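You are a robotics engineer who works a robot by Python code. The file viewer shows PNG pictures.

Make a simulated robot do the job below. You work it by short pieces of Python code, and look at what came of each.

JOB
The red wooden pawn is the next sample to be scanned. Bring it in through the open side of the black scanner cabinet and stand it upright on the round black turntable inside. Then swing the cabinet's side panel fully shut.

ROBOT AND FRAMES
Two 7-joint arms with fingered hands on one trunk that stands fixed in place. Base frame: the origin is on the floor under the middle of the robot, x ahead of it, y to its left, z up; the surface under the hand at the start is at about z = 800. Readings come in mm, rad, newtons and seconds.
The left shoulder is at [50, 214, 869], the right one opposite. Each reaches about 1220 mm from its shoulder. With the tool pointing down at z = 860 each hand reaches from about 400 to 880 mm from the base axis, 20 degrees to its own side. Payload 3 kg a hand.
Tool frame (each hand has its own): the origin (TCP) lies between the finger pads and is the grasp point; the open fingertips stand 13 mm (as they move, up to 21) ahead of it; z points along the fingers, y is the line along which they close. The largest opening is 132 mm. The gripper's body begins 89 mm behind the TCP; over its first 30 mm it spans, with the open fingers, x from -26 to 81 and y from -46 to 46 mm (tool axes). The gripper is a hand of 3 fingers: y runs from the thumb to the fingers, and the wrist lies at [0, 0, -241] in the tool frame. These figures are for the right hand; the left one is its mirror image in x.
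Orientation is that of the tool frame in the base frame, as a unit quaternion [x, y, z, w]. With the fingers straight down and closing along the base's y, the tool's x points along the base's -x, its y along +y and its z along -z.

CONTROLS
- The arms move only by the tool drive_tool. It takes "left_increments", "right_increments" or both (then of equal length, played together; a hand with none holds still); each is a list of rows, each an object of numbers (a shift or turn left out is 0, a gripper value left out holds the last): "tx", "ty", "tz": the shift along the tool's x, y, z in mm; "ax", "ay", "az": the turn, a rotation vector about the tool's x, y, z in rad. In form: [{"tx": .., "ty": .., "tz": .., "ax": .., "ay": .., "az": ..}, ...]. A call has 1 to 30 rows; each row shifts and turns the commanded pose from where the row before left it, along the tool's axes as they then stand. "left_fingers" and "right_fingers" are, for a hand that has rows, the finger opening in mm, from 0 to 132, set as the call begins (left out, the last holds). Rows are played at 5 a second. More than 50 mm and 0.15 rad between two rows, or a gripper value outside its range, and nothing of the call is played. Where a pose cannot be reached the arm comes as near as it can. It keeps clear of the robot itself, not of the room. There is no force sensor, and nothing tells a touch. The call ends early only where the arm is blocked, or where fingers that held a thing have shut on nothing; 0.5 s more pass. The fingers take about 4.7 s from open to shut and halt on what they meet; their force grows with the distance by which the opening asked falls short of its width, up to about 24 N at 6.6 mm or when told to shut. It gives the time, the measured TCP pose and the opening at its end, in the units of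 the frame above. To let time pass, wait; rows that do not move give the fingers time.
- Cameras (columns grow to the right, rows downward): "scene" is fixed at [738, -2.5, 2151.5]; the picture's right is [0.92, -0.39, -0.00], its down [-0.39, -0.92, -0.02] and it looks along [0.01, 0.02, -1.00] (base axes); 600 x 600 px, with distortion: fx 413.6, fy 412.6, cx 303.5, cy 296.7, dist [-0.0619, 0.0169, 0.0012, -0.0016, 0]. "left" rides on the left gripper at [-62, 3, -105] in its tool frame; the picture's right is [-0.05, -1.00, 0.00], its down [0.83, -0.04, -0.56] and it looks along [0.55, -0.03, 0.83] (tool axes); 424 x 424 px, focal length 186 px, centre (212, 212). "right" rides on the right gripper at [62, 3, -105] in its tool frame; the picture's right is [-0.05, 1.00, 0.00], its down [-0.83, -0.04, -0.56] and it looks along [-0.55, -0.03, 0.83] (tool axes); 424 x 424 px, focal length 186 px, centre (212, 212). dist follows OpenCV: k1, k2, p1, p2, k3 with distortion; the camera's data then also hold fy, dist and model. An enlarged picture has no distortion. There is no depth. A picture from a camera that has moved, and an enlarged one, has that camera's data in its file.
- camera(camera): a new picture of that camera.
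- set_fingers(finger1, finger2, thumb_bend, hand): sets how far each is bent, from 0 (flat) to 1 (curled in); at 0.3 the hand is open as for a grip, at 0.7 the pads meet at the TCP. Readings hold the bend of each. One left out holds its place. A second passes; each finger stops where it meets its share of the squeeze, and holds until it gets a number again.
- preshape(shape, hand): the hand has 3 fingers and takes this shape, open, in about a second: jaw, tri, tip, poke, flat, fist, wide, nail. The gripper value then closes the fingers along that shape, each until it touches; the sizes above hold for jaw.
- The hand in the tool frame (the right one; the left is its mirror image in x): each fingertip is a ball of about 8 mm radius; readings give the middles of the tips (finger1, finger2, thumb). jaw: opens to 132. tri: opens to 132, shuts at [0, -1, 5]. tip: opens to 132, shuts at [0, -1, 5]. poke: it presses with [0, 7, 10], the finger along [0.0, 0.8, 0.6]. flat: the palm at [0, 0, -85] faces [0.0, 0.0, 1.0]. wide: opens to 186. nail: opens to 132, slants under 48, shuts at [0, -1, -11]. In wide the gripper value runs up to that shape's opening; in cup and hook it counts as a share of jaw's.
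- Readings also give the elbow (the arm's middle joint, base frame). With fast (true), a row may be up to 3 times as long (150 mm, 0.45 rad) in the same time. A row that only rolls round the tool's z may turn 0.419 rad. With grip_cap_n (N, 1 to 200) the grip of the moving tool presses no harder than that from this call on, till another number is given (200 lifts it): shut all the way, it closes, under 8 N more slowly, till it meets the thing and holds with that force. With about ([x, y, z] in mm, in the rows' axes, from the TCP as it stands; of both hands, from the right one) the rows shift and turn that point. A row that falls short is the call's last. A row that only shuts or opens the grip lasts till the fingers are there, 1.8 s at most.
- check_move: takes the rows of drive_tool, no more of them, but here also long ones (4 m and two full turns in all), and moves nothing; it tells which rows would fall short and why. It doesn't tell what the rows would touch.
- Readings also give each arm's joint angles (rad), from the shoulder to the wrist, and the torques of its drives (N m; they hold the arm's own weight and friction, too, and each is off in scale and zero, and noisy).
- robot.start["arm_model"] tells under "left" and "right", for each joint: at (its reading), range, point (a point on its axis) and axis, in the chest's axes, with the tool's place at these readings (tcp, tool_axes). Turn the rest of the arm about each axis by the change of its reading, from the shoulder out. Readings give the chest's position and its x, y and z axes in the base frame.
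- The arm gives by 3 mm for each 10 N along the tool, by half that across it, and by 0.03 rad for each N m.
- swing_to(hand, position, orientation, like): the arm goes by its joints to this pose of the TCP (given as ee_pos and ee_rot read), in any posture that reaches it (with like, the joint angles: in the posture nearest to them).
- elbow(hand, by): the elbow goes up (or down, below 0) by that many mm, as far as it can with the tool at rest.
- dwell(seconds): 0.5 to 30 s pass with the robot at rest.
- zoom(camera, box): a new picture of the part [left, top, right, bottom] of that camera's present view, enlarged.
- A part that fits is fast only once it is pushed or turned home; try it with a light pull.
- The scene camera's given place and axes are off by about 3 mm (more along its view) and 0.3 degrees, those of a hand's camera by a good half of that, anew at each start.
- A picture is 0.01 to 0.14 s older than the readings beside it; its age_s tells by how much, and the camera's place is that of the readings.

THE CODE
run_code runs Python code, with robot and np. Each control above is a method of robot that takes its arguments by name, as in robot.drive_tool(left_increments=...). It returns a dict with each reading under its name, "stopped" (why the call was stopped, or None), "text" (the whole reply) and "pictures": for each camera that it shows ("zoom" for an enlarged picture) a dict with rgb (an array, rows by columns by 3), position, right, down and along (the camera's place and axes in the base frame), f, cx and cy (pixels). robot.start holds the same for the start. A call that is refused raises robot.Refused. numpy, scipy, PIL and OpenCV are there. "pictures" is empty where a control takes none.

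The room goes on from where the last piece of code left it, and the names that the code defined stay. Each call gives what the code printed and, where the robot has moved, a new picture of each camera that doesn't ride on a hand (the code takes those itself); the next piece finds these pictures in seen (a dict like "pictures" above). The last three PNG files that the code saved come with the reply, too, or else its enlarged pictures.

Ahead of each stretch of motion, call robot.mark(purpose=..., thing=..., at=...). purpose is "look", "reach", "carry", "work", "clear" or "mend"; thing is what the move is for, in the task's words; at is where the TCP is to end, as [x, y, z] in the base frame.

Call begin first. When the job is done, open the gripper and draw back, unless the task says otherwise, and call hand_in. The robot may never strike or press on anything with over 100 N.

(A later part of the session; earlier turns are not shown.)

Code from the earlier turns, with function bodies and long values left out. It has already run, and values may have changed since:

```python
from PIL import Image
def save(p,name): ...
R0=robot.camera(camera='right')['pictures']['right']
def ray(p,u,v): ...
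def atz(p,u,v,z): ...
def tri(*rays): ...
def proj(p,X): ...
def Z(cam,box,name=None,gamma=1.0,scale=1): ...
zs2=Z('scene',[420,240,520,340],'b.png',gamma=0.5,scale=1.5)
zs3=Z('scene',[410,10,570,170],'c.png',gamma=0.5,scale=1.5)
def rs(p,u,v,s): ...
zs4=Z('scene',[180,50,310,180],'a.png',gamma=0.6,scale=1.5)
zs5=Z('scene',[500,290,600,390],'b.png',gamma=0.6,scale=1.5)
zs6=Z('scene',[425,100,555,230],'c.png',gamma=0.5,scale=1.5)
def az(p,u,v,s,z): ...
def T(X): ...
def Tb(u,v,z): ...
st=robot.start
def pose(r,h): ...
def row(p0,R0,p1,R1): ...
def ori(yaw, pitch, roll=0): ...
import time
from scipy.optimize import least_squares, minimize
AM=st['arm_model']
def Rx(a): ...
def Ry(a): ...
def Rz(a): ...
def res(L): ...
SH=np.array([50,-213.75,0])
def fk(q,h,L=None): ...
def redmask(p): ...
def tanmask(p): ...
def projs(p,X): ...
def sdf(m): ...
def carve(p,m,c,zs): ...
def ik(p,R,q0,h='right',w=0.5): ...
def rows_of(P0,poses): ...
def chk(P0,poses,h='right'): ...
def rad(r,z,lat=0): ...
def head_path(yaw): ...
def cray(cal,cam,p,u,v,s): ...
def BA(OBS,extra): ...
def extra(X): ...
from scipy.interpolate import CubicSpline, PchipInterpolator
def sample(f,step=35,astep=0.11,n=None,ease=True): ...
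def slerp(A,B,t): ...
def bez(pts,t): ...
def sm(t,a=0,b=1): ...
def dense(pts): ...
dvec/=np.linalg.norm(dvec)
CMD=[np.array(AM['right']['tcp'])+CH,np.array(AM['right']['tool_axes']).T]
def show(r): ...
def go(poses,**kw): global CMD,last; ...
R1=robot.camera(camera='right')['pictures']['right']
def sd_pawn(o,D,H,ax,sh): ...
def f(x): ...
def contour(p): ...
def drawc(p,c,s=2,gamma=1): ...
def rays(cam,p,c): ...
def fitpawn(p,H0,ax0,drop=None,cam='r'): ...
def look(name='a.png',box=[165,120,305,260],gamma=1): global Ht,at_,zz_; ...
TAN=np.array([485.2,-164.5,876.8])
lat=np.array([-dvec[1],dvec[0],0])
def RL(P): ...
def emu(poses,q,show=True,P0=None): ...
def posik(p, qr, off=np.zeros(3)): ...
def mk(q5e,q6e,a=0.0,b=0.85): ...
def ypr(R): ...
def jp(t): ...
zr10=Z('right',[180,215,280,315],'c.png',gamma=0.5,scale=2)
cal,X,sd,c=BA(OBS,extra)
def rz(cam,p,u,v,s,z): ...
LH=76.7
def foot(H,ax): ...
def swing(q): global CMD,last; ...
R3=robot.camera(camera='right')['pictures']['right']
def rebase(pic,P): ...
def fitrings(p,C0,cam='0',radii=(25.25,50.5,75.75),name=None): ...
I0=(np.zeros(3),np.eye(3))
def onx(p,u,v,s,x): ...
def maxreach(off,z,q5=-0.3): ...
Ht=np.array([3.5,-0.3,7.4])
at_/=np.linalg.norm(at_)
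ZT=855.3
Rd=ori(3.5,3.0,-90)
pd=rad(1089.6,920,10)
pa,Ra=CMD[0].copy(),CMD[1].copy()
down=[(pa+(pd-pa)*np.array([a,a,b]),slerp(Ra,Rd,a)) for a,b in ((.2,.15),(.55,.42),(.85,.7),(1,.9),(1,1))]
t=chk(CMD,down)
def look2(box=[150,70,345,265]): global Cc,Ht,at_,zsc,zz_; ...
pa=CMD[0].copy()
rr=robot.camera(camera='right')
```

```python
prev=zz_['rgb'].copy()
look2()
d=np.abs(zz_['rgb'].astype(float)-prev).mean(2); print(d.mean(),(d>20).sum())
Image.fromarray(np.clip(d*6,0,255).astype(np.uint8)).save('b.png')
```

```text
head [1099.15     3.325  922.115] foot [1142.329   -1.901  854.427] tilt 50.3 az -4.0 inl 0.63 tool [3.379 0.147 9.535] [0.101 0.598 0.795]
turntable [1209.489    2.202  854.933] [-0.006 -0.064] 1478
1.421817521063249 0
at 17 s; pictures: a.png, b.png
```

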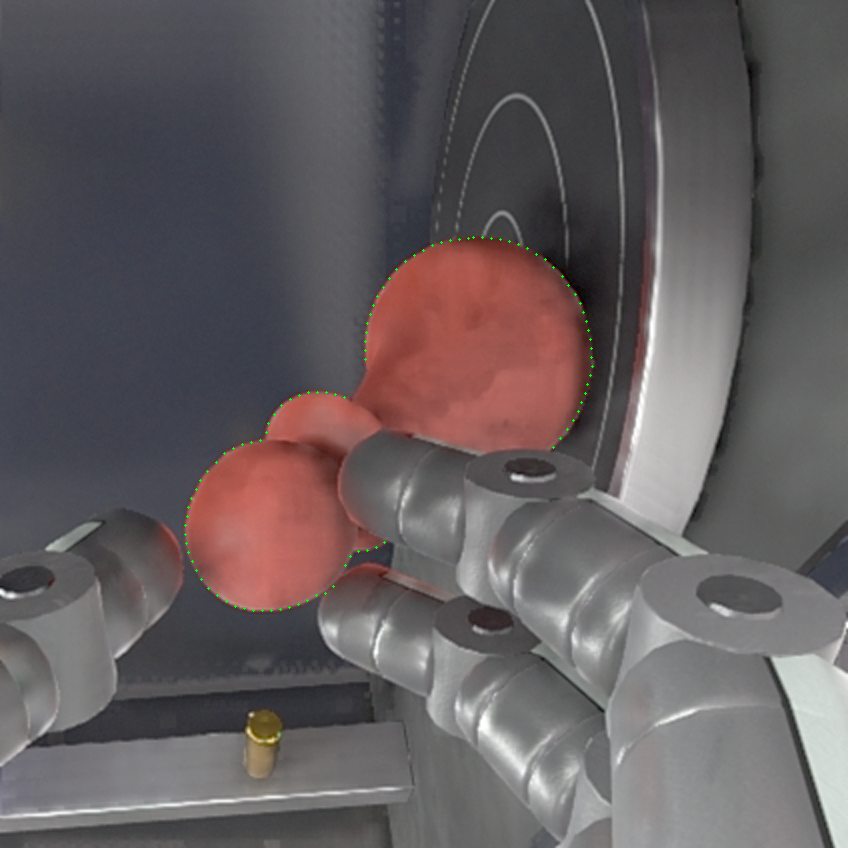

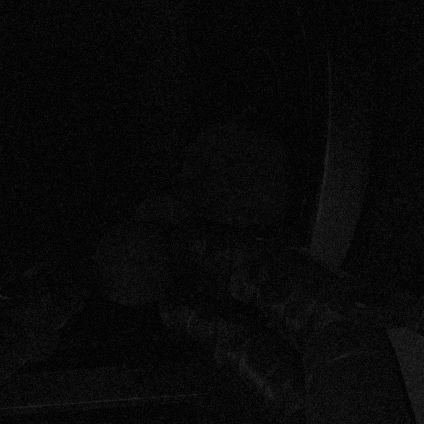

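```python
pa=CMD[0].copy(); dz=np.cumsum([3.7,3.2,3.2,3.1,1.7])
ps=[(pa+dvec*1.0*z/dz[-1]+[0,0,z],Rd) for z in dz]
emu(ps,np.array(last['right_joint angles'])); t=chk(CMD,ps); print(t)
if t.startswith('every'):
    go(ps,right_fingers=50); look2(box=[165,70,365,270])
```

```text
[1090.    7.  926.] [-0.167  0.585  0.079 -0.013 -0.573 -0.031 -2.544] e0.0 beam 549 post 220 left 422 tan 98
[1090.    7.  930.] [-0.166  0.583  0.077 -0.012 -0.574 -0.03  -2.545] e0.0 beam 548 post 219 left 422 tan 100
[1090.    7.  933.] [-0.163  0.58   0.076 -0.01  -0.575 -0.03  -2.545] e0.0 beam 547 post 219 left 422 tan 103
[1090.    7.  936.] [-0.161  0.578  0.074 -0.009 -0.576 -0.029 -2.546] e0.0 beam 547 post 219 left 422 tan 106
[1091.    7.  938.] [-0.159  0.577  0.073 -0.008 -0.577 -0.029 -2.546] e0.0 beam 546 post 219 left 422 tan 107
every row is in reach
stopped None t 18.0 pos [1138.9 -151.8  936.2] err [ 0.003  0.671 -1.461] rot err [ 0.003 -0.001 -0.002] open 49.4
 q [-0.176, 0.574, 0.084, -0.003, -0.578, -0.033, -2.541] tau [-0.48, -22.37, 0.46, -8.26, 0.12, -1.04, 0.05]
 tips [[11.6, 32.3, 4.5], [-11.7, 33.0, 6.5], [-0.6, -34.1, 3.7]] bend [0.55, 0.55, 0.55]
head [1099.589    5.852  923.045] foot [1143.385    0.756  855.745] tilt 50.8 az -3.8 inl 0.62 tool [ 0.846 14.126  9.733] [0.098 0.591 0.801]
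turntable [1210.681    1.814  855.986] [-0.121 -0.034] 1652
at 18 s; pictures: scene, a.png, b.png
```

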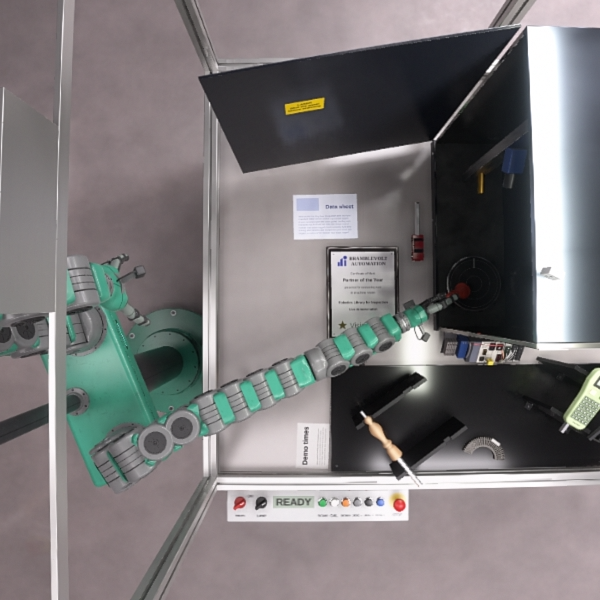

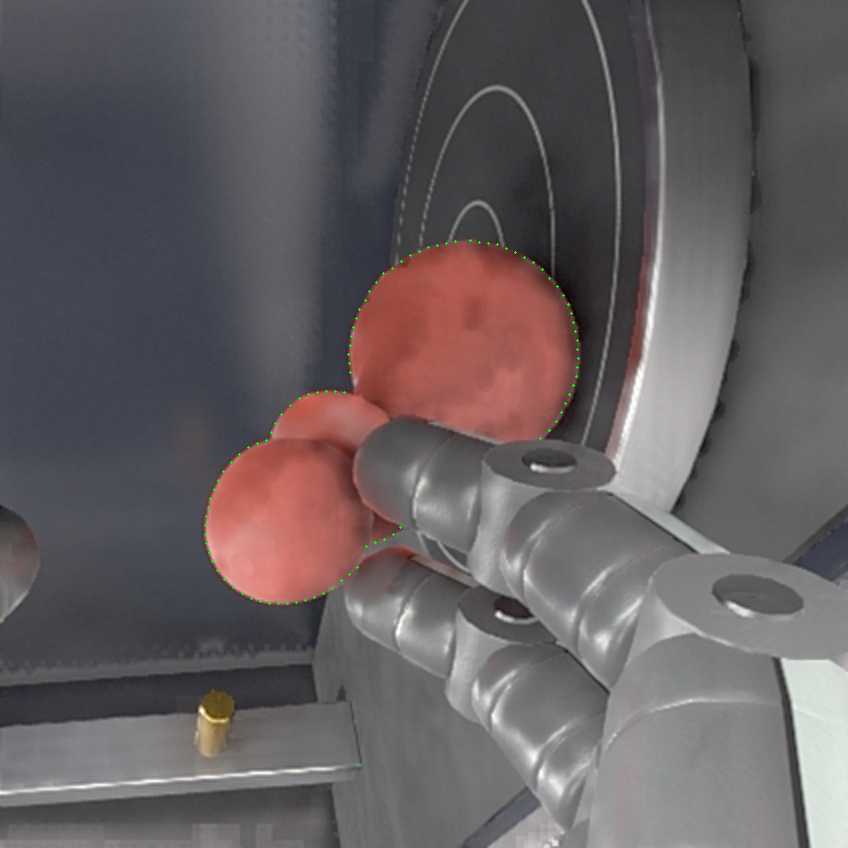

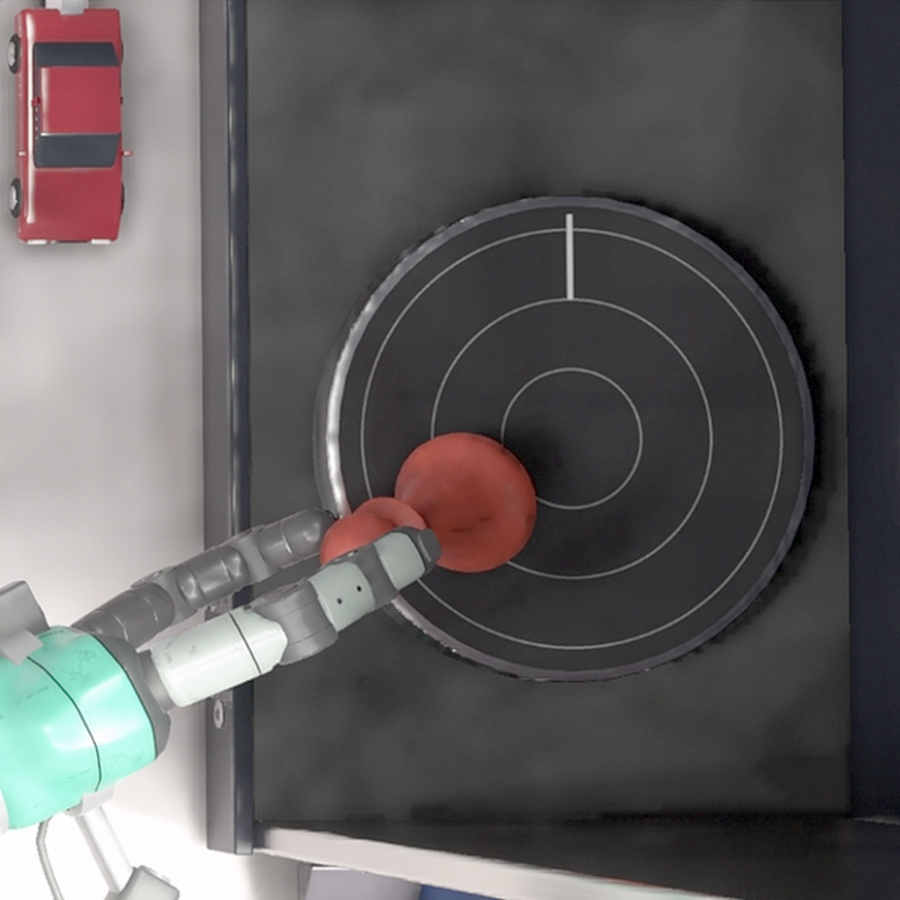

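```python
pa=CMD[0].copy(); Re=ori(3.2,0.3,-90)
ps=[]
for i in range(1,16):
    s=i/15
    ps.append((pa+dvec*3.0*s+lat*(-1.0*s)+[0,0,41*min(i/14.6,1)+0.4+8.6*(0.8*s+0.2*s*s)],slerp(Rd,Re,s)))
emu(ps,np.array(last['right_joint angles'])); t=chk(CMD,ps); print(t)
if t.startswith('every'):
    go(ps,right_fingers=132); Ht=np.array([0.5,59,16.]); at_=np.array([0.09,0.74,0.67]); at_/=np.linalg.norm(at_); look2(box=[210,60,424,274])
```

```text
[1091.    7.  941.] [-0.161  0.575  0.074 -0.008 -0.581 -0.029 -2.542] e0.0 beam 546 post 219 left 422 tan 108
[1091.    6.  945.] [-0.161  0.574  0.074 -0.008 -0.581 -0.029 -2.542] e0.0 beam 546 post 219 left 422 tan 110
[1091.    6.  948.] [-0.162  0.573  0.075 -0.009 -0.581 -0.028 -2.542] e0.0 beam 546 post 219 left 422 tan 111
[1091.    6.  951.] [-0.162  0.572  0.075 -0.009 -0.581 -0.028 -2.542] e0.0 beam 545 post 219 left 422 tan 112
[1092.    6.  955.] [-0.162  0.572  0.074 -0.009 -0.581 -0.028 -2.542] e0.0 beam 545 post 219 left 422 tan 113
[1092.    6.  958.] [-0.161  0.571  0.074 -0.01  -0.581 -0.028 -2.542] e0.0 beam 545 post 219 left 422 tan 114
[1092.    6.  961.] [-0.161  0.57   0.074 -0.01  -0.582 -0.027 -2.542] e0.0 beam 545 post 219 left 422 tan 115
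[1092.    6.  965.] [-0.16   0.569  0.073 -0.01  -0.582 -0.027 -2.543] e0.0 beam 544 post 219 left 422 tan 116
[1092.    6.  968.] [-0.159  0.568  0.072 -0.011 -0.582 -0.026 -2.543] e0.0 beam 544 post 218 left 422 tan 117
[1093.    6.  971.] [-0.157  0.567  0.071 -0.011 -0.582 -0.026 -2.543] e0.0 beam 544 post 218 left 423 tan 118
[1093.    6.  975.] [-0.155  0.567  0.07  -0.012 -0.583 -0.025 -2.543] e0.0 beam 543 post 218 left 423 tan 119
[1093.    6.  978.] [-0.153  0.566  0.069 -0.013 -0.583 -0.024 -2.543] e0.0 beam 543 post 218 left 423 tan 120
[1093.    6.  982.] [-0.151  0.565  0.067 -0.014 -0.583 -0.023 -2.543] e0.0 beam 543 post 217 left 423 tan 121
[1093.    6.  985.] [-0.148  0.565  0.065 -0.015 -0.584 -0.022 -2.543] e0.0 beam 543 post 217 left 423 tan 122
[1094.    6.  988.] [-0.146  0.565  0.063 -0.016 -0.584 -0.022 -2.543] e0.0 beam 543 post 216 left 423 tan 122
every row is in reach
stopped None t 21.5 pos [1142.5 -154.   988.9] err [ 0.557 -0.681  1.239] rot err [-0.001  0.006  0.005] open 131.5
 q [-0.124, 0.562, 0.051, -0.014, -0.604, -0.019, -2.529] tau [-0.63, -22.56, 0.07, -8.1, 0.08, -0.96, 0.06]
 tips [[11.5, 74.3, 5.2], [-11.6, 74.3, 4.9], [-0.1, -74.5, 4.6]] bend [0.3, 0.3, 0.3]
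head [1109.219    5.697  928.982] foot [1141.766    2.046  855.492] tilt 41.6 az -3.5 inl 0.69 tool [-0.008 58.596 15.926] [0.078 0.744 0.663]
turntable [1209.767    3.172  855.289] [-0.502 -0.433] 2388
at 22 s; pictures: scene, a.png, b.png
```

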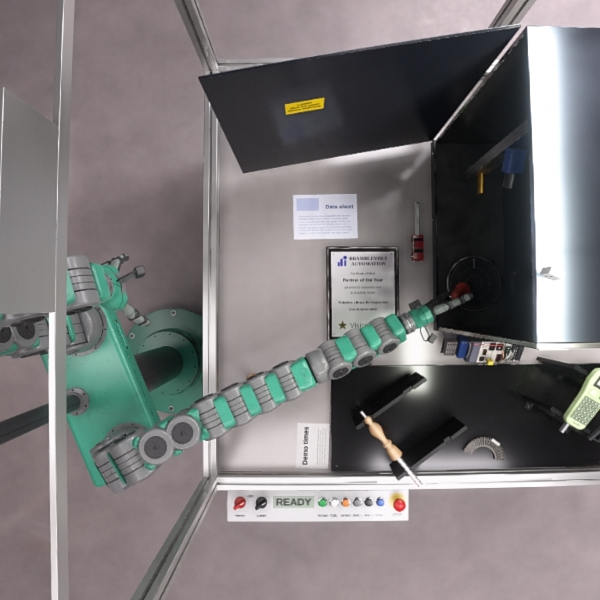

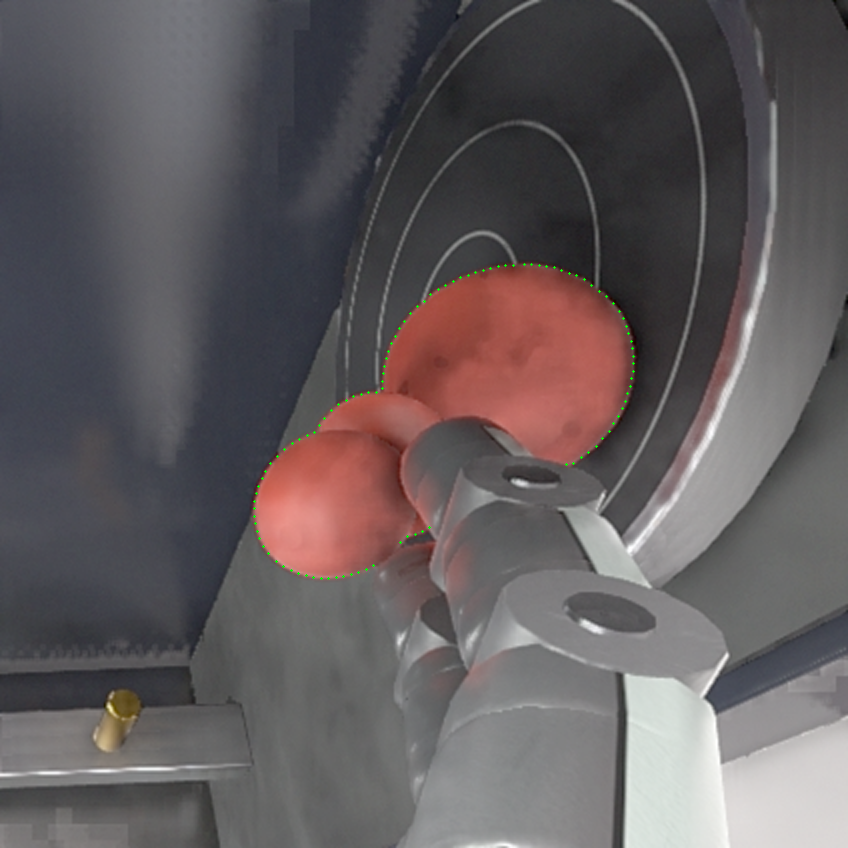

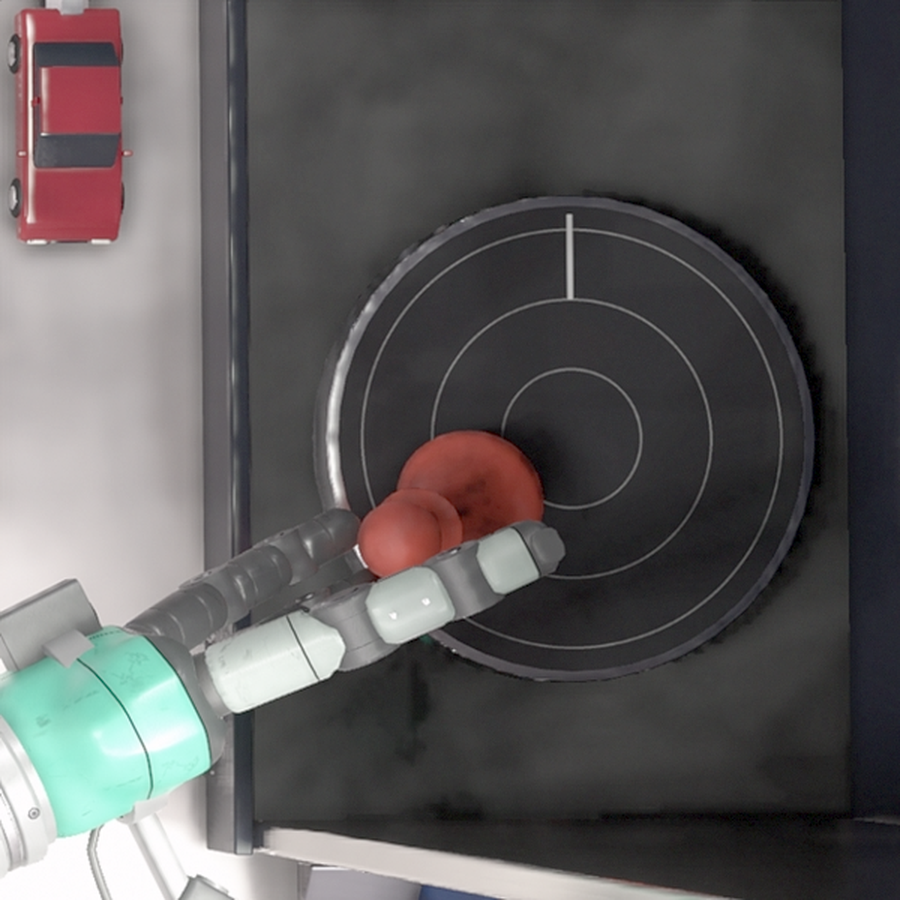

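```python
off=np.array([0,74.2,5.1]); t0=CMD[0]+CMD[1]@off; print(RL(t0))
ps=[]
for dx,dz,pit in ((0.9,0.9,-0.45),(1.7,1.8,-1.2),(2.4,2.7,-1.9),(3.0,3.6,-2.6),(3.3,4.6,-3.1),(3.4,5.6,-3.3),(3.5,6.6,-3.4)):
    R=ori(3.2,pit,-90); ps.append((t0+dvec*dx+[0,0,dz]-R@off,R))
emu(ps,np.array(last['right_joint angles'])); t=chk(CMD,ps); print(t)
if t.startswith('every'):
    robot.mark(purpose='carry',thing='red wooden pawn',at=[float(v) for v in ps[-1][0]])
    go(ps); time.sleep(2.5)
    Z('right',[210,40,424,254],'a.png',gamma=0.6,scale=2); zsc=Z('scene',[410,235,510,335],'b.png',gamma=0.6,scale=1.5)
```

```text
[1098.311    5.627  913.435]
[1094.    6.  988.] [-0.157  0.57   0.071 -0.022 -0.597 -0.024 -2.526] e0.0 beam 545 post 218 left 423 tan 117
[1093.    6.  989.] [-0.166  0.576  0.077 -0.028 -0.594 -0.025 -2.524] e0.0 beam 546 post 220 left 422 tan 111
[1093.    6.  990.] [-0.171  0.581  0.081 -0.035 -0.591 -0.026 -2.522] e0.0 beam 548 post 220 left 422 tan 106
[1093.    6.  991.] [-0.175  0.587  0.084 -0.042 -0.589 -0.027 -2.521] e0.0 beam 549 post 221 left 421 tan 100
[1093.    6.  992.] [-0.179  0.59   0.087 -0.046 -0.587 -0.028 -2.519] e0.0 beam 550 post 222 left 421 tan 97
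[1092.    6.  993.] [-0.182  0.591  0.089 -0.047 -0.586 -0.028 -2.518] e0.0 beam 550 post 222 left 421 tan 96
[1092.    6.  994.] [-0.182  0.591  0.089 -0.048 -0.586 -0.028 -2.518] e0.0 beam 550 post 222 left 421 tan 96
every row is in reach
stopped None t 23.1 pos [1140.5 -154.2  994. ] err [-0.166 -0.789  0.198] rot err [-0.002  0.003  0.002] open 131.5
 q [-0.194, 0.585, 0.098, -0.04, -0.593, -0.033, -2.515] tau [-0.5, -22.05, -0.08, -8.33, 0.1, -0.99, 0.03]
 tips [[11.5, 74.3, 5.2], [-11.6, 74.3, 4.9], [-0.1, -74.5, 4.6]] bend [0.3, 0.3, 0.3]
at 23 s; pictures: scene, a.png, b.png
```

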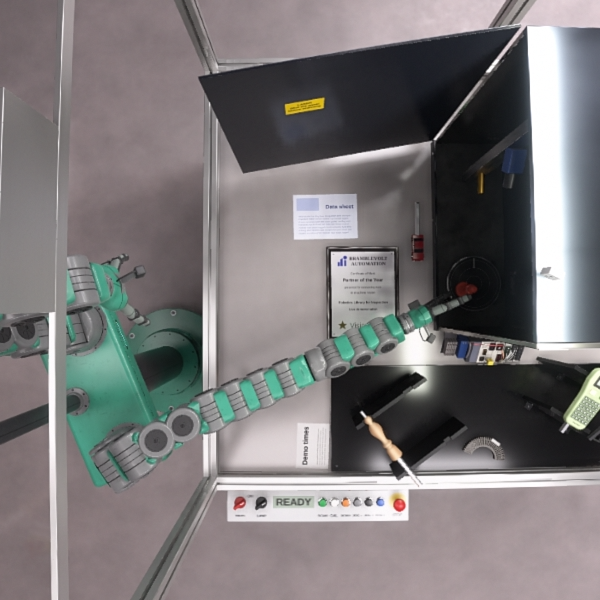

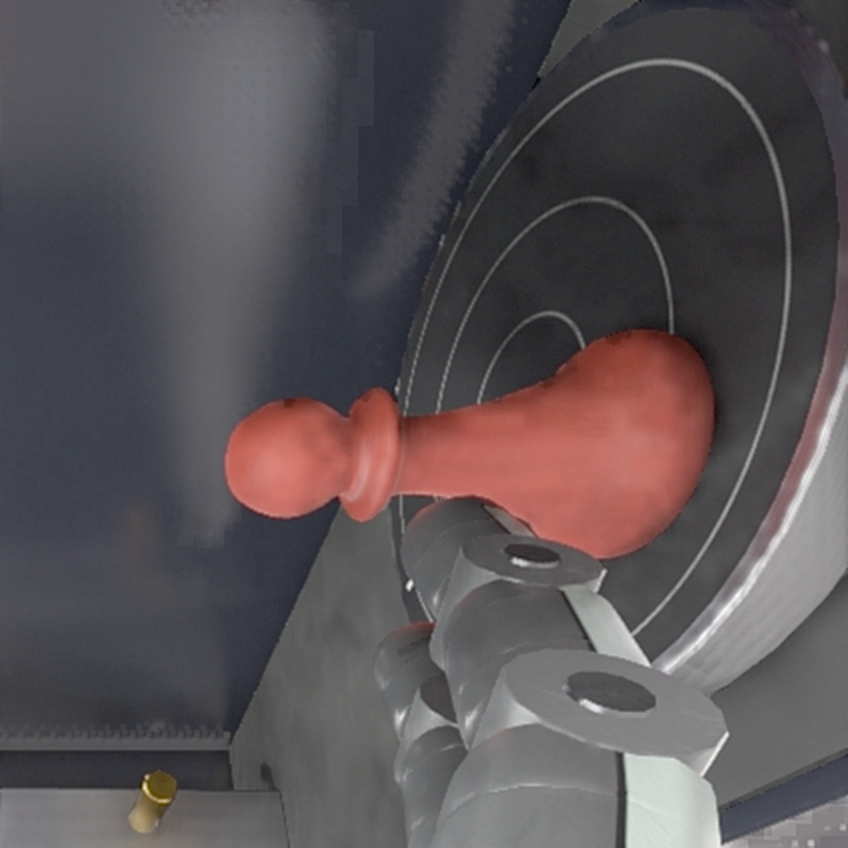

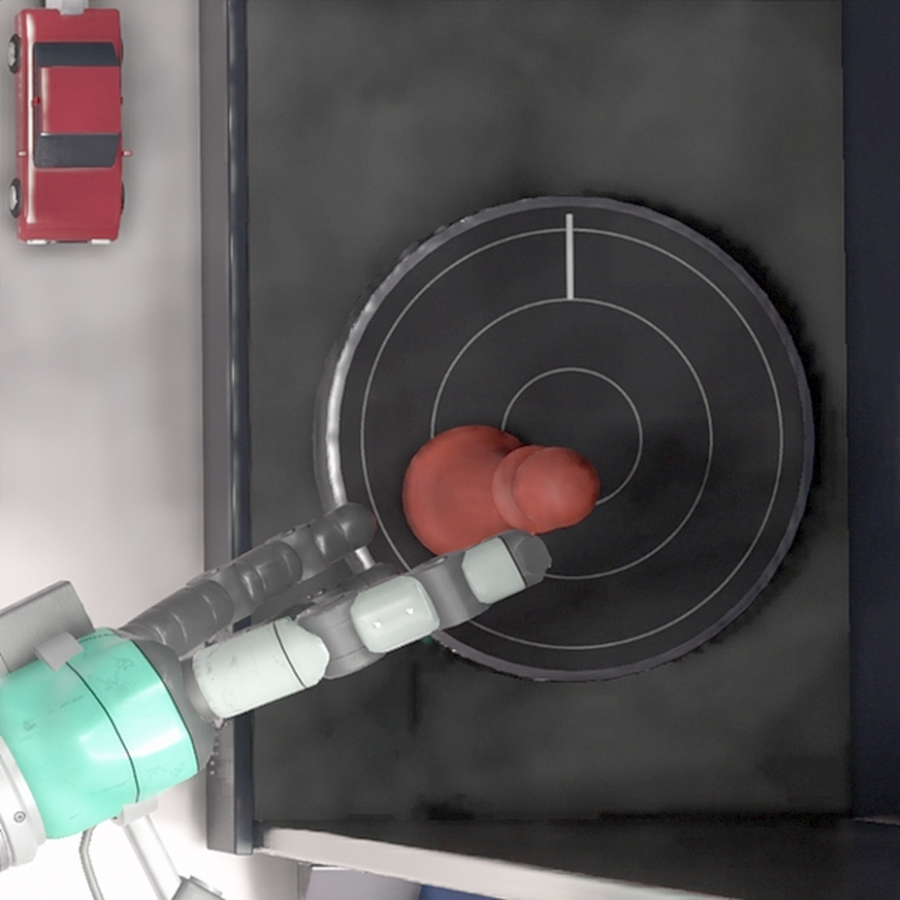

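```python
Ht=CMD[1].T@(rad(1167,932,3)-CMD[0]); at_=CMD[1].T@np.array([0.001,0,-1.])
Hh,ax=look2(box=[210,40,424,254]); print('off centre',np.linalg.norm((Hh+ax*LH-Cc)[:2]))
R4=robot.camera(camera='right')['pictures']['right']; Image.fromarray((255*(R4['rgb']/255.)**0.6).astype(np.uint8)).resize((848,848),Image.LANCZOS).save('a.png')
zp=Z('scene',[180,0,400,220],'b.png',gamma=0.6,scale=1.8)
# table frame with the adjusted scene camera
A=rz('s',zs2,118,802,1.5,800); B=rz('s',zs6,42,323,1.5,800); ev=(B-A)/np.linalg.norm(B-A); eu=np.array([ev[1],-ev[0],0]); O=np.array([A[0],A[1],0]); print(A,np.linalg.norm(B-A),np.degrees(np.arctan2(eu[1],eu[0])))
Xh,e=tri(*[(o,d/np.linalg.norm(d)) for o,d in (cray(cal,'s',zs3,128,741,1.5),cray(cal,'r',zr10,192,316,2))]); print('hinge bottom',T(Xh),e)
for z in (1390,1400,1410): print(z,'roof R',T(rz('s',zs5,328,465,1.5,z)),'roof L',T(rz('s',zs3,652,97,1.5,z)),'hinge top',T(rz('s',zs3,619,88,1.5,z)),'free top',T(rz('s',zs4,134,187,1.5,z)))
print('free bottom',T(rz('s',zs4,443,855,1.5,Xh[2])),rz('s',zs4,443,855,1.5,Xh[2]))
print('Rsh',T(SH),'Lsh',T([50,214,0]),'left hand',T(st['left_ee_pos']))
```

```text
head [1163.651   -0.85   931.939] foot [1143.282   -8.548  854.485] tilt 1.9 az 23.6 inl 0.62 tool [ 6.828 65.982 67.499] [-0.011  1.    -0.029]
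turntable [1210.173    3.197  855.348] [-0.314 -0.514] 2732
off centre 44.28566082413495
[1091.347 -244.06   800.   ] 622.3077001446313 -22.89643919698677
hinge bottom [ -4.403 618.407 838.606] [2.0642221047016798, 2.0642221047017437]
1390 roof R [  13.846   12.656 1390.   ] roof L [  12.953  627.474 1390.   ] hinge top [   1.115  630.84  1390.   ] free top [-623.739  521.335 1390.   ]
1400 roof R [   8.139   13.596 1400.   ] roof L [   7.257  620.354 1400.   ] hinge top [  -4.426  623.675 1400.   ] free top [-621.088  515.606 1400.   ]
1410 roof R [   2.431   14.536 1410.   ] roof L [   1.561  613.233 1410.   ] hinge top [  -9.967  616.51  1410.   ] free top [-618.437  509.877 1410.   ]
free bottom [-619.496  509.115  838.606] [718.741 465.967 838.606]
Rsh [-971.091 -377.231    0.   ] Lsh [-1137.514    16.816     0.   ] left hand [-801.533  117.031 1252.1  ]
at 23 s; pictures: a.png, b.png
```

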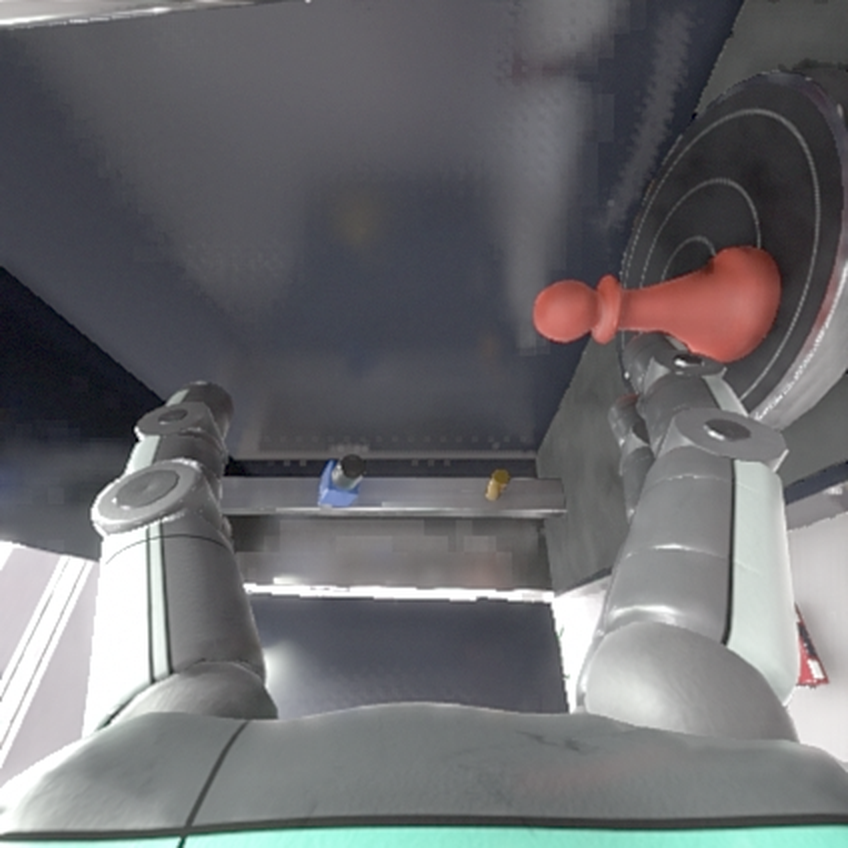

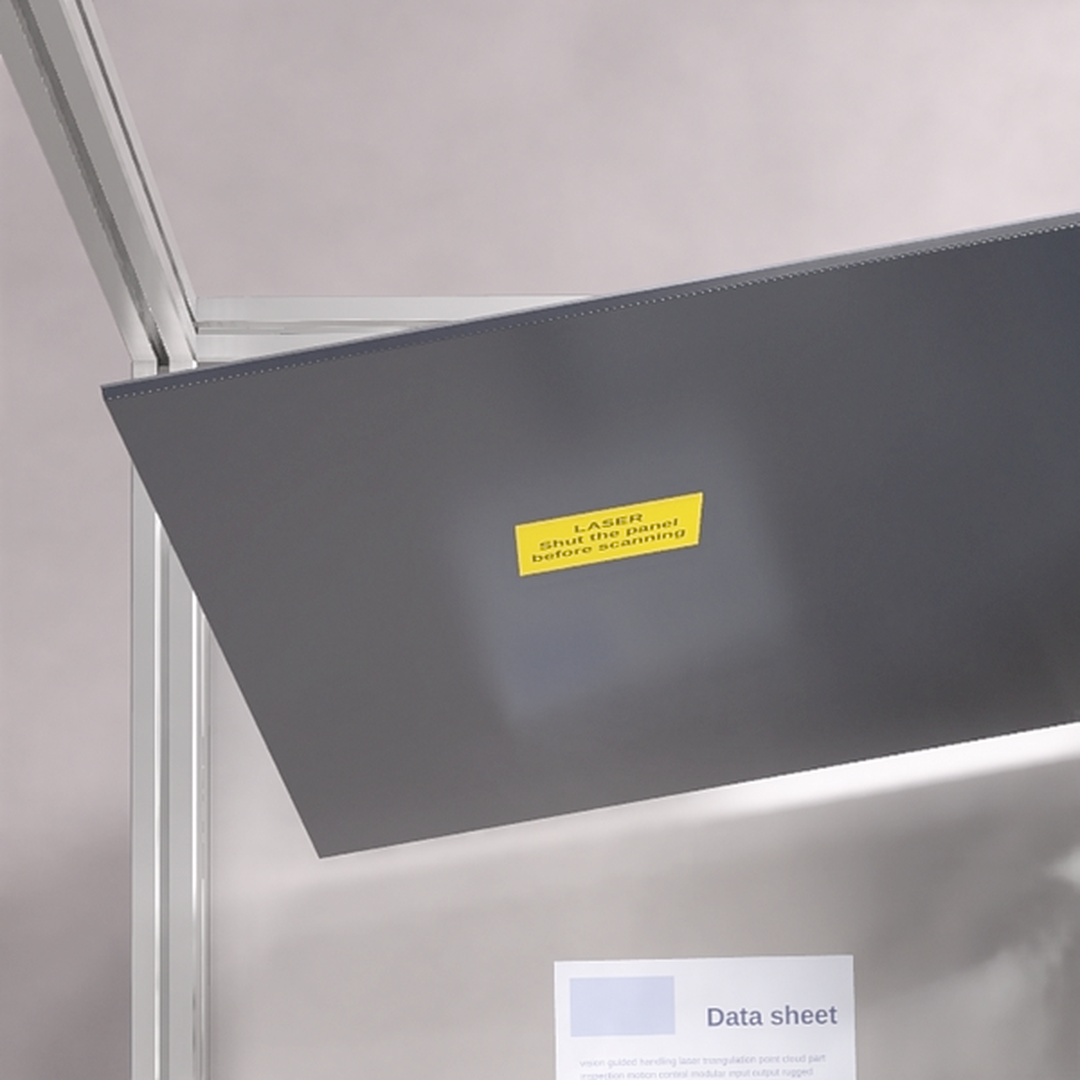

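```python
YT=np.degrees(np.arctan2(eu[1],eu[0])); HG=np.array([-2.,621.]); PL=627.; A0=np.degrees(np.arctan2(621-511.5,-2+620))
def Tn(P): P=np.atleast_2d(P)-O; return np.c_[P@eu,P@ev,P[:,2]]
def oriT(h,p,r): return ori(h+YT,p,r)
pl_,Rl_=pose(st,'left'); lpts=fk(AM['left']['at'],'left')[2]
def handS(op):
    y=op/2+8; yk=np.interp(op,[12,60,132],[40,50,53]); yd=np.interp(op,[12,60,132],[28,47,63]); S=[]
    for x,s in ((12,1),(-12,1),(0,-1)): S+=[[x,s*y,5,8.5],[x,s*yd,-16,10],[x,s*yk,-47,12],[x,s*36,-75,13]]
    return np.array(S+[[0,18,-110,29],[0,-18,-110,29],[0,0,-160,32],[0,0,-200,45],[68,3,-113,22],[-55,0,-105,24]],float)
HL=handS(132)*[-1,1,1,1]
LS=np.r_[np.c_[dense(lpts[:-1]),np.full(len(dense(lpts[:-1])),55)],np.c_[pl_+HL[:,:3]@Rl_.T,HL[:,3]],[[50,214,z,85] for z in (880,920,960)]]
def clear(q,alpha,op):
    p,R,pts=fk(q,'right'); d=dense(pts[:-1]); H=handS(op)
    S=np.r_[d,p+H[:,:3]@R.T]; r=np.r_[np.linspace(60,42,len(d)),H[:,3]]; t=Tn(S); c={}
    c['left']=(np.linalg.norm(S[:,None]-LS[None,:,:3],axis=2)-r[:,None]-LS[None,:,3]).min()
    c['tan']=(np.linalg.norm(S-TAN,axis=1)-13.4-r).min()
    c['post']=(np.hypot(t[:,0]+730,t[:,1]+480)-30-r).min(); c['beam']=(np.hypot(t[:,0]+752,t[:,2]-1580)-r).min()
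    c['low']=(t[:,2]-r)[t[:,0]>-780].min()
    e=np.array([np.cos(np.radians(alpha)),np.sin(np.radians(alpha))]); s=np.clip((HG-t[:,:2])@e,0,PL); dd=np.linalg.norm(t[:,:2]-(HG-s[:,None]*e),axis=1)-r-2.5
    c['panel']=dd.min(); c['k']=np.argmin(dd)-len(d); c['body']=np.r_[dd[:len(d)],dd[len(d)+12:]].min()
    c['corner']=(np.hypot(t[:,0]-5,t[:,1]-5)-8-r).min()
    return c
def emu2(poses,q,alphas=None,ops=None,P0=None):
    pp=CMD if P0 is None else P0
    for i,(p,R) in enumerate(poses):
        for t in (.25,.5,.75,1): q,e=ik(pp[0]+(p-pp[0])*t,slerp(pp[1],R,t),q)
        pp=(p,R); c=clear(q,A0 if alphas is None else alphas[i],12 if ops is None else ops[i])
        print(T(p).round(0),q.round(2),'e%.0f'%e,' '.join('%s %.0f'%kv for kv in c.items()))
    return q
print(T(CMD[0]),A0)
def spl(W):
    W=np.array(W,float); s=np.r_[0,np.cumsum(np.linalg.norm(np.diff(W[:,:3],axis=0),axis=1))]; s/=s[-1]
    c=CubicSpline(s,W[:,:3],bc_type='natural'); a=PchipInterpolator(s,W[:,3:])
    return lambda t:(Tb(*c(t)),oriT(*a(t)))
W0=list(T(CMD[0]))+[3.2-YT,-3.4,-90]
W=[W0,[-70,75,1005,25,10,-80],[-230,135,1005,20,15,-35],[-450,310,990,15,15,35],[-650,425,975,20,15,85],[-684,490,970,25,15,90],[-662,530,968,29,15,90]]
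out=sample(spl(W),step=42,astep=0.14); print(len(out))
qq=emu2(out,np.array(last['right_joint angles']),ops=[max(12,132-5.6*(i+1)) for i in range(len(out))])
if len(out)<=30: print(chk(CMD,out))
```

```text
[ 10.165 102.696 993.802] 10.047641832703482
29
[ -1.  97. 996.] [-0.35  0.54  0.2   0.03 -0.59 -0.07 -2.53] e0 left 259 tan 95 post 152 beam 478 low 916 panel 465 k 17 body 465 corner 50
[-24.  88. 999.] [-0.45  0.48  0.27  0.1  -0.61 -0.08 -2.57] e0 left 223 tan 153 post 161 beam 432 low 922 panel 470 k 17 body 470 corner 61
[ -61.   76. 1004.] [-0.57  0.41  0.36  0.16 -0.62 -0.07 -2.63] e0 left 199 tan 200 post 169 beam 382 low 929 panel 474 k 17 body 474 corner 67
[ -98.   75. 1007.] [-0.78  0.37  0.49  0.16 -0.6  -0.06 -2.69] e0 left 184 tan 205 post 172 beam 362 low 935 panel 468 k 17 body 468 corner 85
[-128.   81. 1008.] [-0.98  0.35  0.6   0.14 -0.55 -0.03 -2.69] e0 left 172 tan 202 post 172 beam 361 low 940 panel 457 k 17 body 457 corner 107
[-153.   90. 1008.] [-1.04  0.33  0.63  0.15 -0.16 -0.04 -3.  ] e7 left 170 tan 204 post 172 beam 353 low 943 panel 446 k 17 body 446 corner 126
[-177.  101. 1007.] [-1.03  0.31  0.63  0.18 -0.08 -0.07 -3.  ] e21 left 176 tan 201 post 172 beam 342 low 944 panel 428 k 4 body 436 corner 144
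[-201.  115. 1006.] [-1.02  0.29  0.63  0.22  0.01 -0.12 -3.  ] e28 left 183 tan 196 post 172 beam 331 low 945 panel 408 k 4 body 424 corner 170
[-225.  131. 1005.] [-0.61  0.27  0.29  0.35  0.5  -0.21 -2.95] e0 left 162 tan 238 post 171 beam 271 low 958 panel 386 k 5 body 400 corner 209
[-250.  150. 1004.] [-0.69  0.27  0.31  0.36  0.55 -0.23 -2.87] e0 left 141 tan 245 post 172 beam 270 low 952 panel 361 k 5 body 382 corner 240
[-274.  170. 1002.] [-0.77  0.27  0.34  0.36  0.6  -0.25 -2.79] e0 left 118 tan 255 post 172 beam 271 low 947 panel 337 k 5 body 364 corner 272
[-298.  190. 1001.] [-0.85  0.26  0.36  0.35  0.65 -0.27 -2.7 ] e0 left 95 tan 268 post 172 beam 275 low 944 panel 314 k 5 body 339 corner 304
[-321.  210.  999.] [-0.93  0.27  0.38  0.34  0.69 -0.29 -2.6 ] e0 left 71 tan 283 post 172 beam 280 low 941 panel 290 k 6 body 314 corner 337
[-344.  230.  998.] [-1.01  0.27  0.39  0.33  0.74 -0.3  -2.5 ] e0 left 48 tan 300 post 172 beam 286 low 939 panel 268 k 6 body 288 corner 369
[-367.  250.  996.] [-1.09  0.28  0.41  0.32  0.79 -0.31 -2.4 ] e0 left 26 tan 316 post 172 beam 294 low 939 panel 244 k 2 body 264 corner 403
[-390.  269.  994.] [-1.17  0.28  0.42  0.31  0.84 -0.32 -2.3 ] e0 left 8 tan 332 post 172 beam 302 low 940 panel 221 k 2 body 240 corner 436
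[-415.  288.  993.] [-1.25  0.29  0.43  0.29  0.89 -0.32 -2.19] e0 left -1 tan 349 post 172 beam 312 low 941 panel 200 k 2 body 212 corner 471
[-442.  305.  991.] [-1.32  0.3   0.44  0.28  0.94 -0.33 -2.08] e0 left 3 tan 365 post 172 beam 321 low 944 panel 180 k 2 body 182 corner 506
[-469.  320.  989.] [-1.39  0.31  0.44  0.27  0.98 -0.34 -1.96] e0 left 18 tan 371 post 172 beam 331 low 948 panel 155 k 16 body 155 corner 540
[-497.  333.  987.] [-1.45  0.31  0.45  0.26  1.   -0.34 -1.84] e0 left 37 tan 371 post 172 beam 340 low 953 panel 135 k 16 body 135 corner 573
[-524.  346.  985.] [-1.52  0.32  0.47  0.25  1.03 -0.35 -1.71] e0 left 57 tan 371 post 172 beam 351 low 952 panel 122 k 16 body 122 corner 605
[-553.  359.  983.] [-1.59  0.32  0.47  0.24  1.05 -0.35 -1.59] e0 left 66 tan 371 post 172 beam 363 low 948 panel 116 k 16 body 116 corner 635
[-584.  376.  981.] [-1.65  0.33  0.48  0.22  1.1  -0.35 -1.48] e0 left 78 tan 371 post 172 beam 380 low 944 panel 109 k 1 body 117 corner 668
[-618.  398.  978.] [-1.7   0.35  0.46  0.2   1.19 -0.35 -1.39] e0 left 68 tan 371 post 172 beam 404 low 940 panel 87 k 0 body 128 corner 707
[-649.  424.  975.] [-1.71  0.38  0.42  0.17  1.32 -0.34 -1.36] e0 left 41 tan 371 post 172 beam 430 low 937 panel 66 k 0 body 143 corner 747
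[-675.  456.  972.] [-1.68  0.41  0.37  0.15  1.44 -0.34 -1.37] e0 left 22 tan 371 post 172 beam 454 low 934 panel 56 k 0 body 145 corner 785
[-683.  495.  970.] [-1.58  0.44  0.29  0.12  1.58 -0.32 -1.43] e0 left 20 tan 371 post 172 beam 473 low 931 panel 45 k 4 body 135 corner 814
[-670.  519.  968.] [-1.49  0.46  0.24  0.09  1.66 -0.3  -1.5 ] e0 left 32 tan 371 post 172 beam 479 low 930 panel 27 k 4 body 115 corner 817
[-662.  530.  968.] [-1.43  0.47  0.22  0.08  1.69 -0.3  -1.54] e0 left 40 tan 371 post 172 beam 481 low 930 panel 21 k 4 body 104 corner 813
right hand would fall short: row 6, 7, 8, 9, 10, 11 (row 6: joint 3, 7 at its end (1 is at the shoulder); short by 10.0 mm and 0.052 rad; another posture of the arm reaches the last pose)
at 23 s; pictures: scene
```

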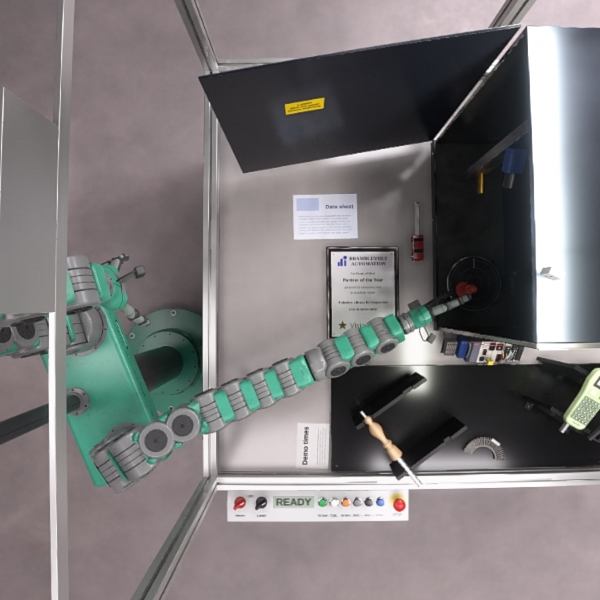

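```python
qN,e=ik(CMD[0],CMD[1],np.array(last['right_joint angles'])); print(qN,e)
def jspl(W,q2s=(0.45,0.12)):
    # rows: u,v,z,q3,q5,q6,roll
    W=np.array(W,float); s=np.r_[0,np.cumsum(np.linalg.norm(np.diff(W[:,:3],axis=0),axis=1))]; s/=s[-1]
    c=CubicSpline(s,W[:,:3],bc_type='natural'); a=PchipInterpolator(s,W[:,3:])
    def f(t):
        if t==0: return tuple(CMD)
        p=Tb(*c(t)); q3,q5,q6,ro=a(t); b=-np.arctan2(p[1]-SH[1],p[0]-SH[0])
        q,e=posik(p,[b,q2s[0],q3,q2s[1],q5,q6,0]); R=fk(q,'right')[1]; y,pi_,_=[np.degrees(np.arctan2(R[1,2],R[0,2])),np.degrees(np.arcsin(-R[2,2])),0]
        return p,ori(y,pi_,ro)
    return f
W=[list(T(CMD[0]))+[qN[2],qN[4],qN[5],-90],[-45,115,1000,0.09,-0.7,0.03,-84],[-200,240,995,0.07,-1.0,0.17,-35],[-430,385,975,0.06,-1.25,0.33,35],[-640,432,960,0.06,-1.35,0.42,85],[-684,490,955,0.06,-1.38,0.39,90],[-662,530,955,0.06,-1.38,0.35,90]]
out=sample(jspl(W),step=44,astep=0.145); print(len(out))
qq=emu2(out,qN,ops=[max(12,132-5.6*(i+1)) for i in range(len(out))])
print([tuple((ypr(R)-[YT,0,0]).round().astype(int).tolist()) for p,R in out])
if len(out)<=30: print(chk(CMD,out))
```

```text
[-0.182  0.591  0.089 -0.048 -0.59  -0.028 -2.514] 0.0001906895800326673
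30
[  9. 103. 994.] [-0.19  0.55  0.09  0.   -0.61 -0.03 -2.52] e0 left 281 tan 86 post 133 beam 481 low 914 panel 461 k 17 body 461 corner 39
[  3. 104. 995.] [-0.19  0.52  0.09  0.04 -0.61 -0.02 -2.53] e0 left 269 tan 117 post 134 beam 465 low 918 panel 458 k 17 body 458 corner 46
[-23. 109. 998.] [-0.22  0.46  0.09  0.09 -0.6   0.01 -2.52] e0 left 237 tan 174 post 138 beam 422 low 924 panel 447 k 17 body 447 corner 71
[ -57.  120. 1001.] [-0.31  0.43  0.13  0.12 -0.58  0.04 -2.48] e0 left 206 tan 213 post 149 beam 389 low 930 panel 428 k 17 body 428 corner 104
[ -87.  135. 1002.] [-0.45  0.41  0.2   0.13 -0.58  0.07 -2.41] e0 left 178 tan 231 post 162 beam 372 low 935 panel 406 k 17 body 406 corner 124
[-111.  153. 1002.] [-0.59  0.41  0.26  0.11 -0.58  0.1  -2.31] e0 left 155 tan 237 post 170 beam 370 low 939 panel 384 k 17 body 384 corner 145
[-133.  172. 1001.] [-0.72  0.42  0.32  0.09 -0.56  0.13 -2.21] e0 left 135 tan 238 post 172 beam 376 low 943 panel 363 k 17 body 363 corner 167
[-153.  191. 1000.] [-0.83  0.43  0.36  0.06 -0.53  0.16 -2.09] e0 left 119 tan 237 post 172 beam 390 low 946 panel 342 k 17 body 342 corner 191
[-173.  212.  998.] [-0.92  0.46  0.38  0.02 -0.48  0.19 -1.97] e0 left 112 tan 233 post 172 beam 408 low 949 panel 321 k 5 body 321 corner 217
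[-193.  233.  996.] [-0.99  0.49  0.4  -0.02 -0.43  0.22 -1.83] e0 left 115 tan 229 post 172 beam 430 low 952 panel 293 k 5 body 300 corner 245
[-216.  255.  993.] [-1.03  0.52  0.4  -0.06 -0.39  0.27 -1.66] e0 left 130 tan 223 post 172 beam 450 low 954 panel 265 k 5 body 279 corner 277
[-238.  277.  991.] [-1.04  0.56  0.39 -0.11 -0.37  0.31 -1.48] e0 left 142 tan 216 post 172 beam 456 low 957 panel 238 k 6 body 259 corner 309
[-261.  297.  989.] [-1.03  0.59  0.36 -0.15 -0.38  0.34 -1.29] e0 left 137 tan 212 post 172 beam 458 low 959 panel 213 k 6 body 236 corner 342
[-285.  315.  987.] [-1.02  0.6   0.32 -0.17 -0.43  0.37 -1.1 ] e0 left 135 tan 213 post 172 beam 460 low 946 panel 191 k 6 body 211 corner 374
[-309.  332.  985.] [-1.01  0.62  0.29 -0.19 -0.49  0.39 -0.92] e0 left 133 tan 219 post 172 beam 461 low 937 panel 172 k 6 body 188 corner 407
[-334.  348.  982.] [-1.01  0.62  0.26 -0.2  -0.56  0.41 -0.73] e0 left 130 tan 227 post 172 beam 461 low 932 panel 152 k 2 body 168 corner 440
[-360.  361.  980.] [-1.02  0.63  0.23 -0.21 -0.63  0.42 -0.56] e0 left 126 tan 237 post 172 beam 459 low 936 panel 134 k 2 body 149 corner 472
[-388.  373.  978.] [-1.04  0.64  0.21 -0.22 -0.69  0.44 -0.38] e0 left 120 tan 248 post 172 beam 459 low 939 panel 119 k 2 body 126 corner 504
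[-416.  382.  976.] [-1.05  0.64  0.19 -0.23 -0.74  0.46 -0.22] e0 left 114 tan 259 post 172 beam 459 low 948 panel 103 k 16 body 103 corner 535
[-446.  388.  974.] [-1.15  0.65  0.23 -0.22 -0.75  0.46 -0.05] e0 left 94 tan 280 post 172 beam 460 low 951 panel 83 k 16 body 83 corner 564
[-474.  391.  972.] [-1.24  0.65  0.27 -0.22 -0.75  0.47  0.13] e0 left 75 tan 300 post 172 beam 462 low 949 panel 66 k 16 body 66 corner 591
[-501.  394.  970.] [-1.33  0.65  0.3  -0.21 -0.76  0.47  0.3 ] e0 left 58 tan 320 post 172 beam 466 low 945 panel 55 k 16 body 55 corner 612
[-529.  396.  968.] [-1.4   0.65  0.33 -0.2  -0.78  0.48  0.48] e0 left 41 tan 339 post 172 beam 473 low 942 panel 52 k 16 body 52 corner 634
[-559.  401.  966.] [-1.48  0.65  0.35 -0.19 -0.81  0.48  0.66] e0 left 24 tan 358 post 172 beam 483 low 937 panel 61 k 16 body 61 corner 660
[-596.  411.  964.] [-1.55  0.65  0.36 -0.18 -0.85  0.48  0.84] e0 left 5 tan 371 post 172 beam 495 low 931 panel 72 k 2 body 83 corner 695
[-635.  429.  960.] [-1.59  0.65  0.34 -0.18 -0.89  0.48  0.98] e0 left -11 tan 371 post 172 beam 509 low 926 panel 58 k 0 body 114 corner 737
[-668.  455.  957.] [-1.59  0.65  0.32 -0.17 -0.92  0.47  1.06] e0 left -22 tan 371 post 172 beam 523 low 922 panel 49 k 0 body 134 corner 779
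[-684.  493.  955.] [-1.54  0.63  0.27 -0.15 -0.96  0.43  1.11] e0 left -21 tan 371 post 172 beam 533 low 918 panel 47 k 4 body 135 corner 813
[-671.  519.  955.] [-1.47  0.61  0.23 -0.13 -1.02  0.39  1.15] e0 left -7 tan 371 post 172 beam 533 low 917 panel 28 k 4 body 116 corner 818
[-662.  530.  955.] [-1.43  0.61  0.2  -0.12 -1.05  0.37  1.17] e0 left 2 tan 371 post 172 beam 533 low 917 panel 21 k 4 body 105 corner 818
[(26, 1, 0), (26, 5, -1), (25, 12, -3), (24, 18, -8), (23, 22, -14), (22, 24, -20), (21, 26, -26), (21, 27, -33), (20, 27, -39), (19, 28, -45), (18, 28, -50), (17, 28, -55), (16, 27, -59), (15, 27, -62), (14, 26, -64), (13, 26, -63), (12, 25, -61), (12, 24, -56), (11, 24, -51), (10, 24, -45), (9, 23, -39), (8, 23, -32), (8, 22, -25), (7, 22, -18), (8, 20, -11), (10, 19, -5), (14, 18, -2), (20, 17, 0), (23, 16, 0), (25, 15, 0)]
right hand would fall short: row 26, 27 (row 26: the arm would meet the other arm; short by 22.0 mm and 0.052 rad; another posture of the arm reaches the last pose)
at 23 s; pictures: scene
```

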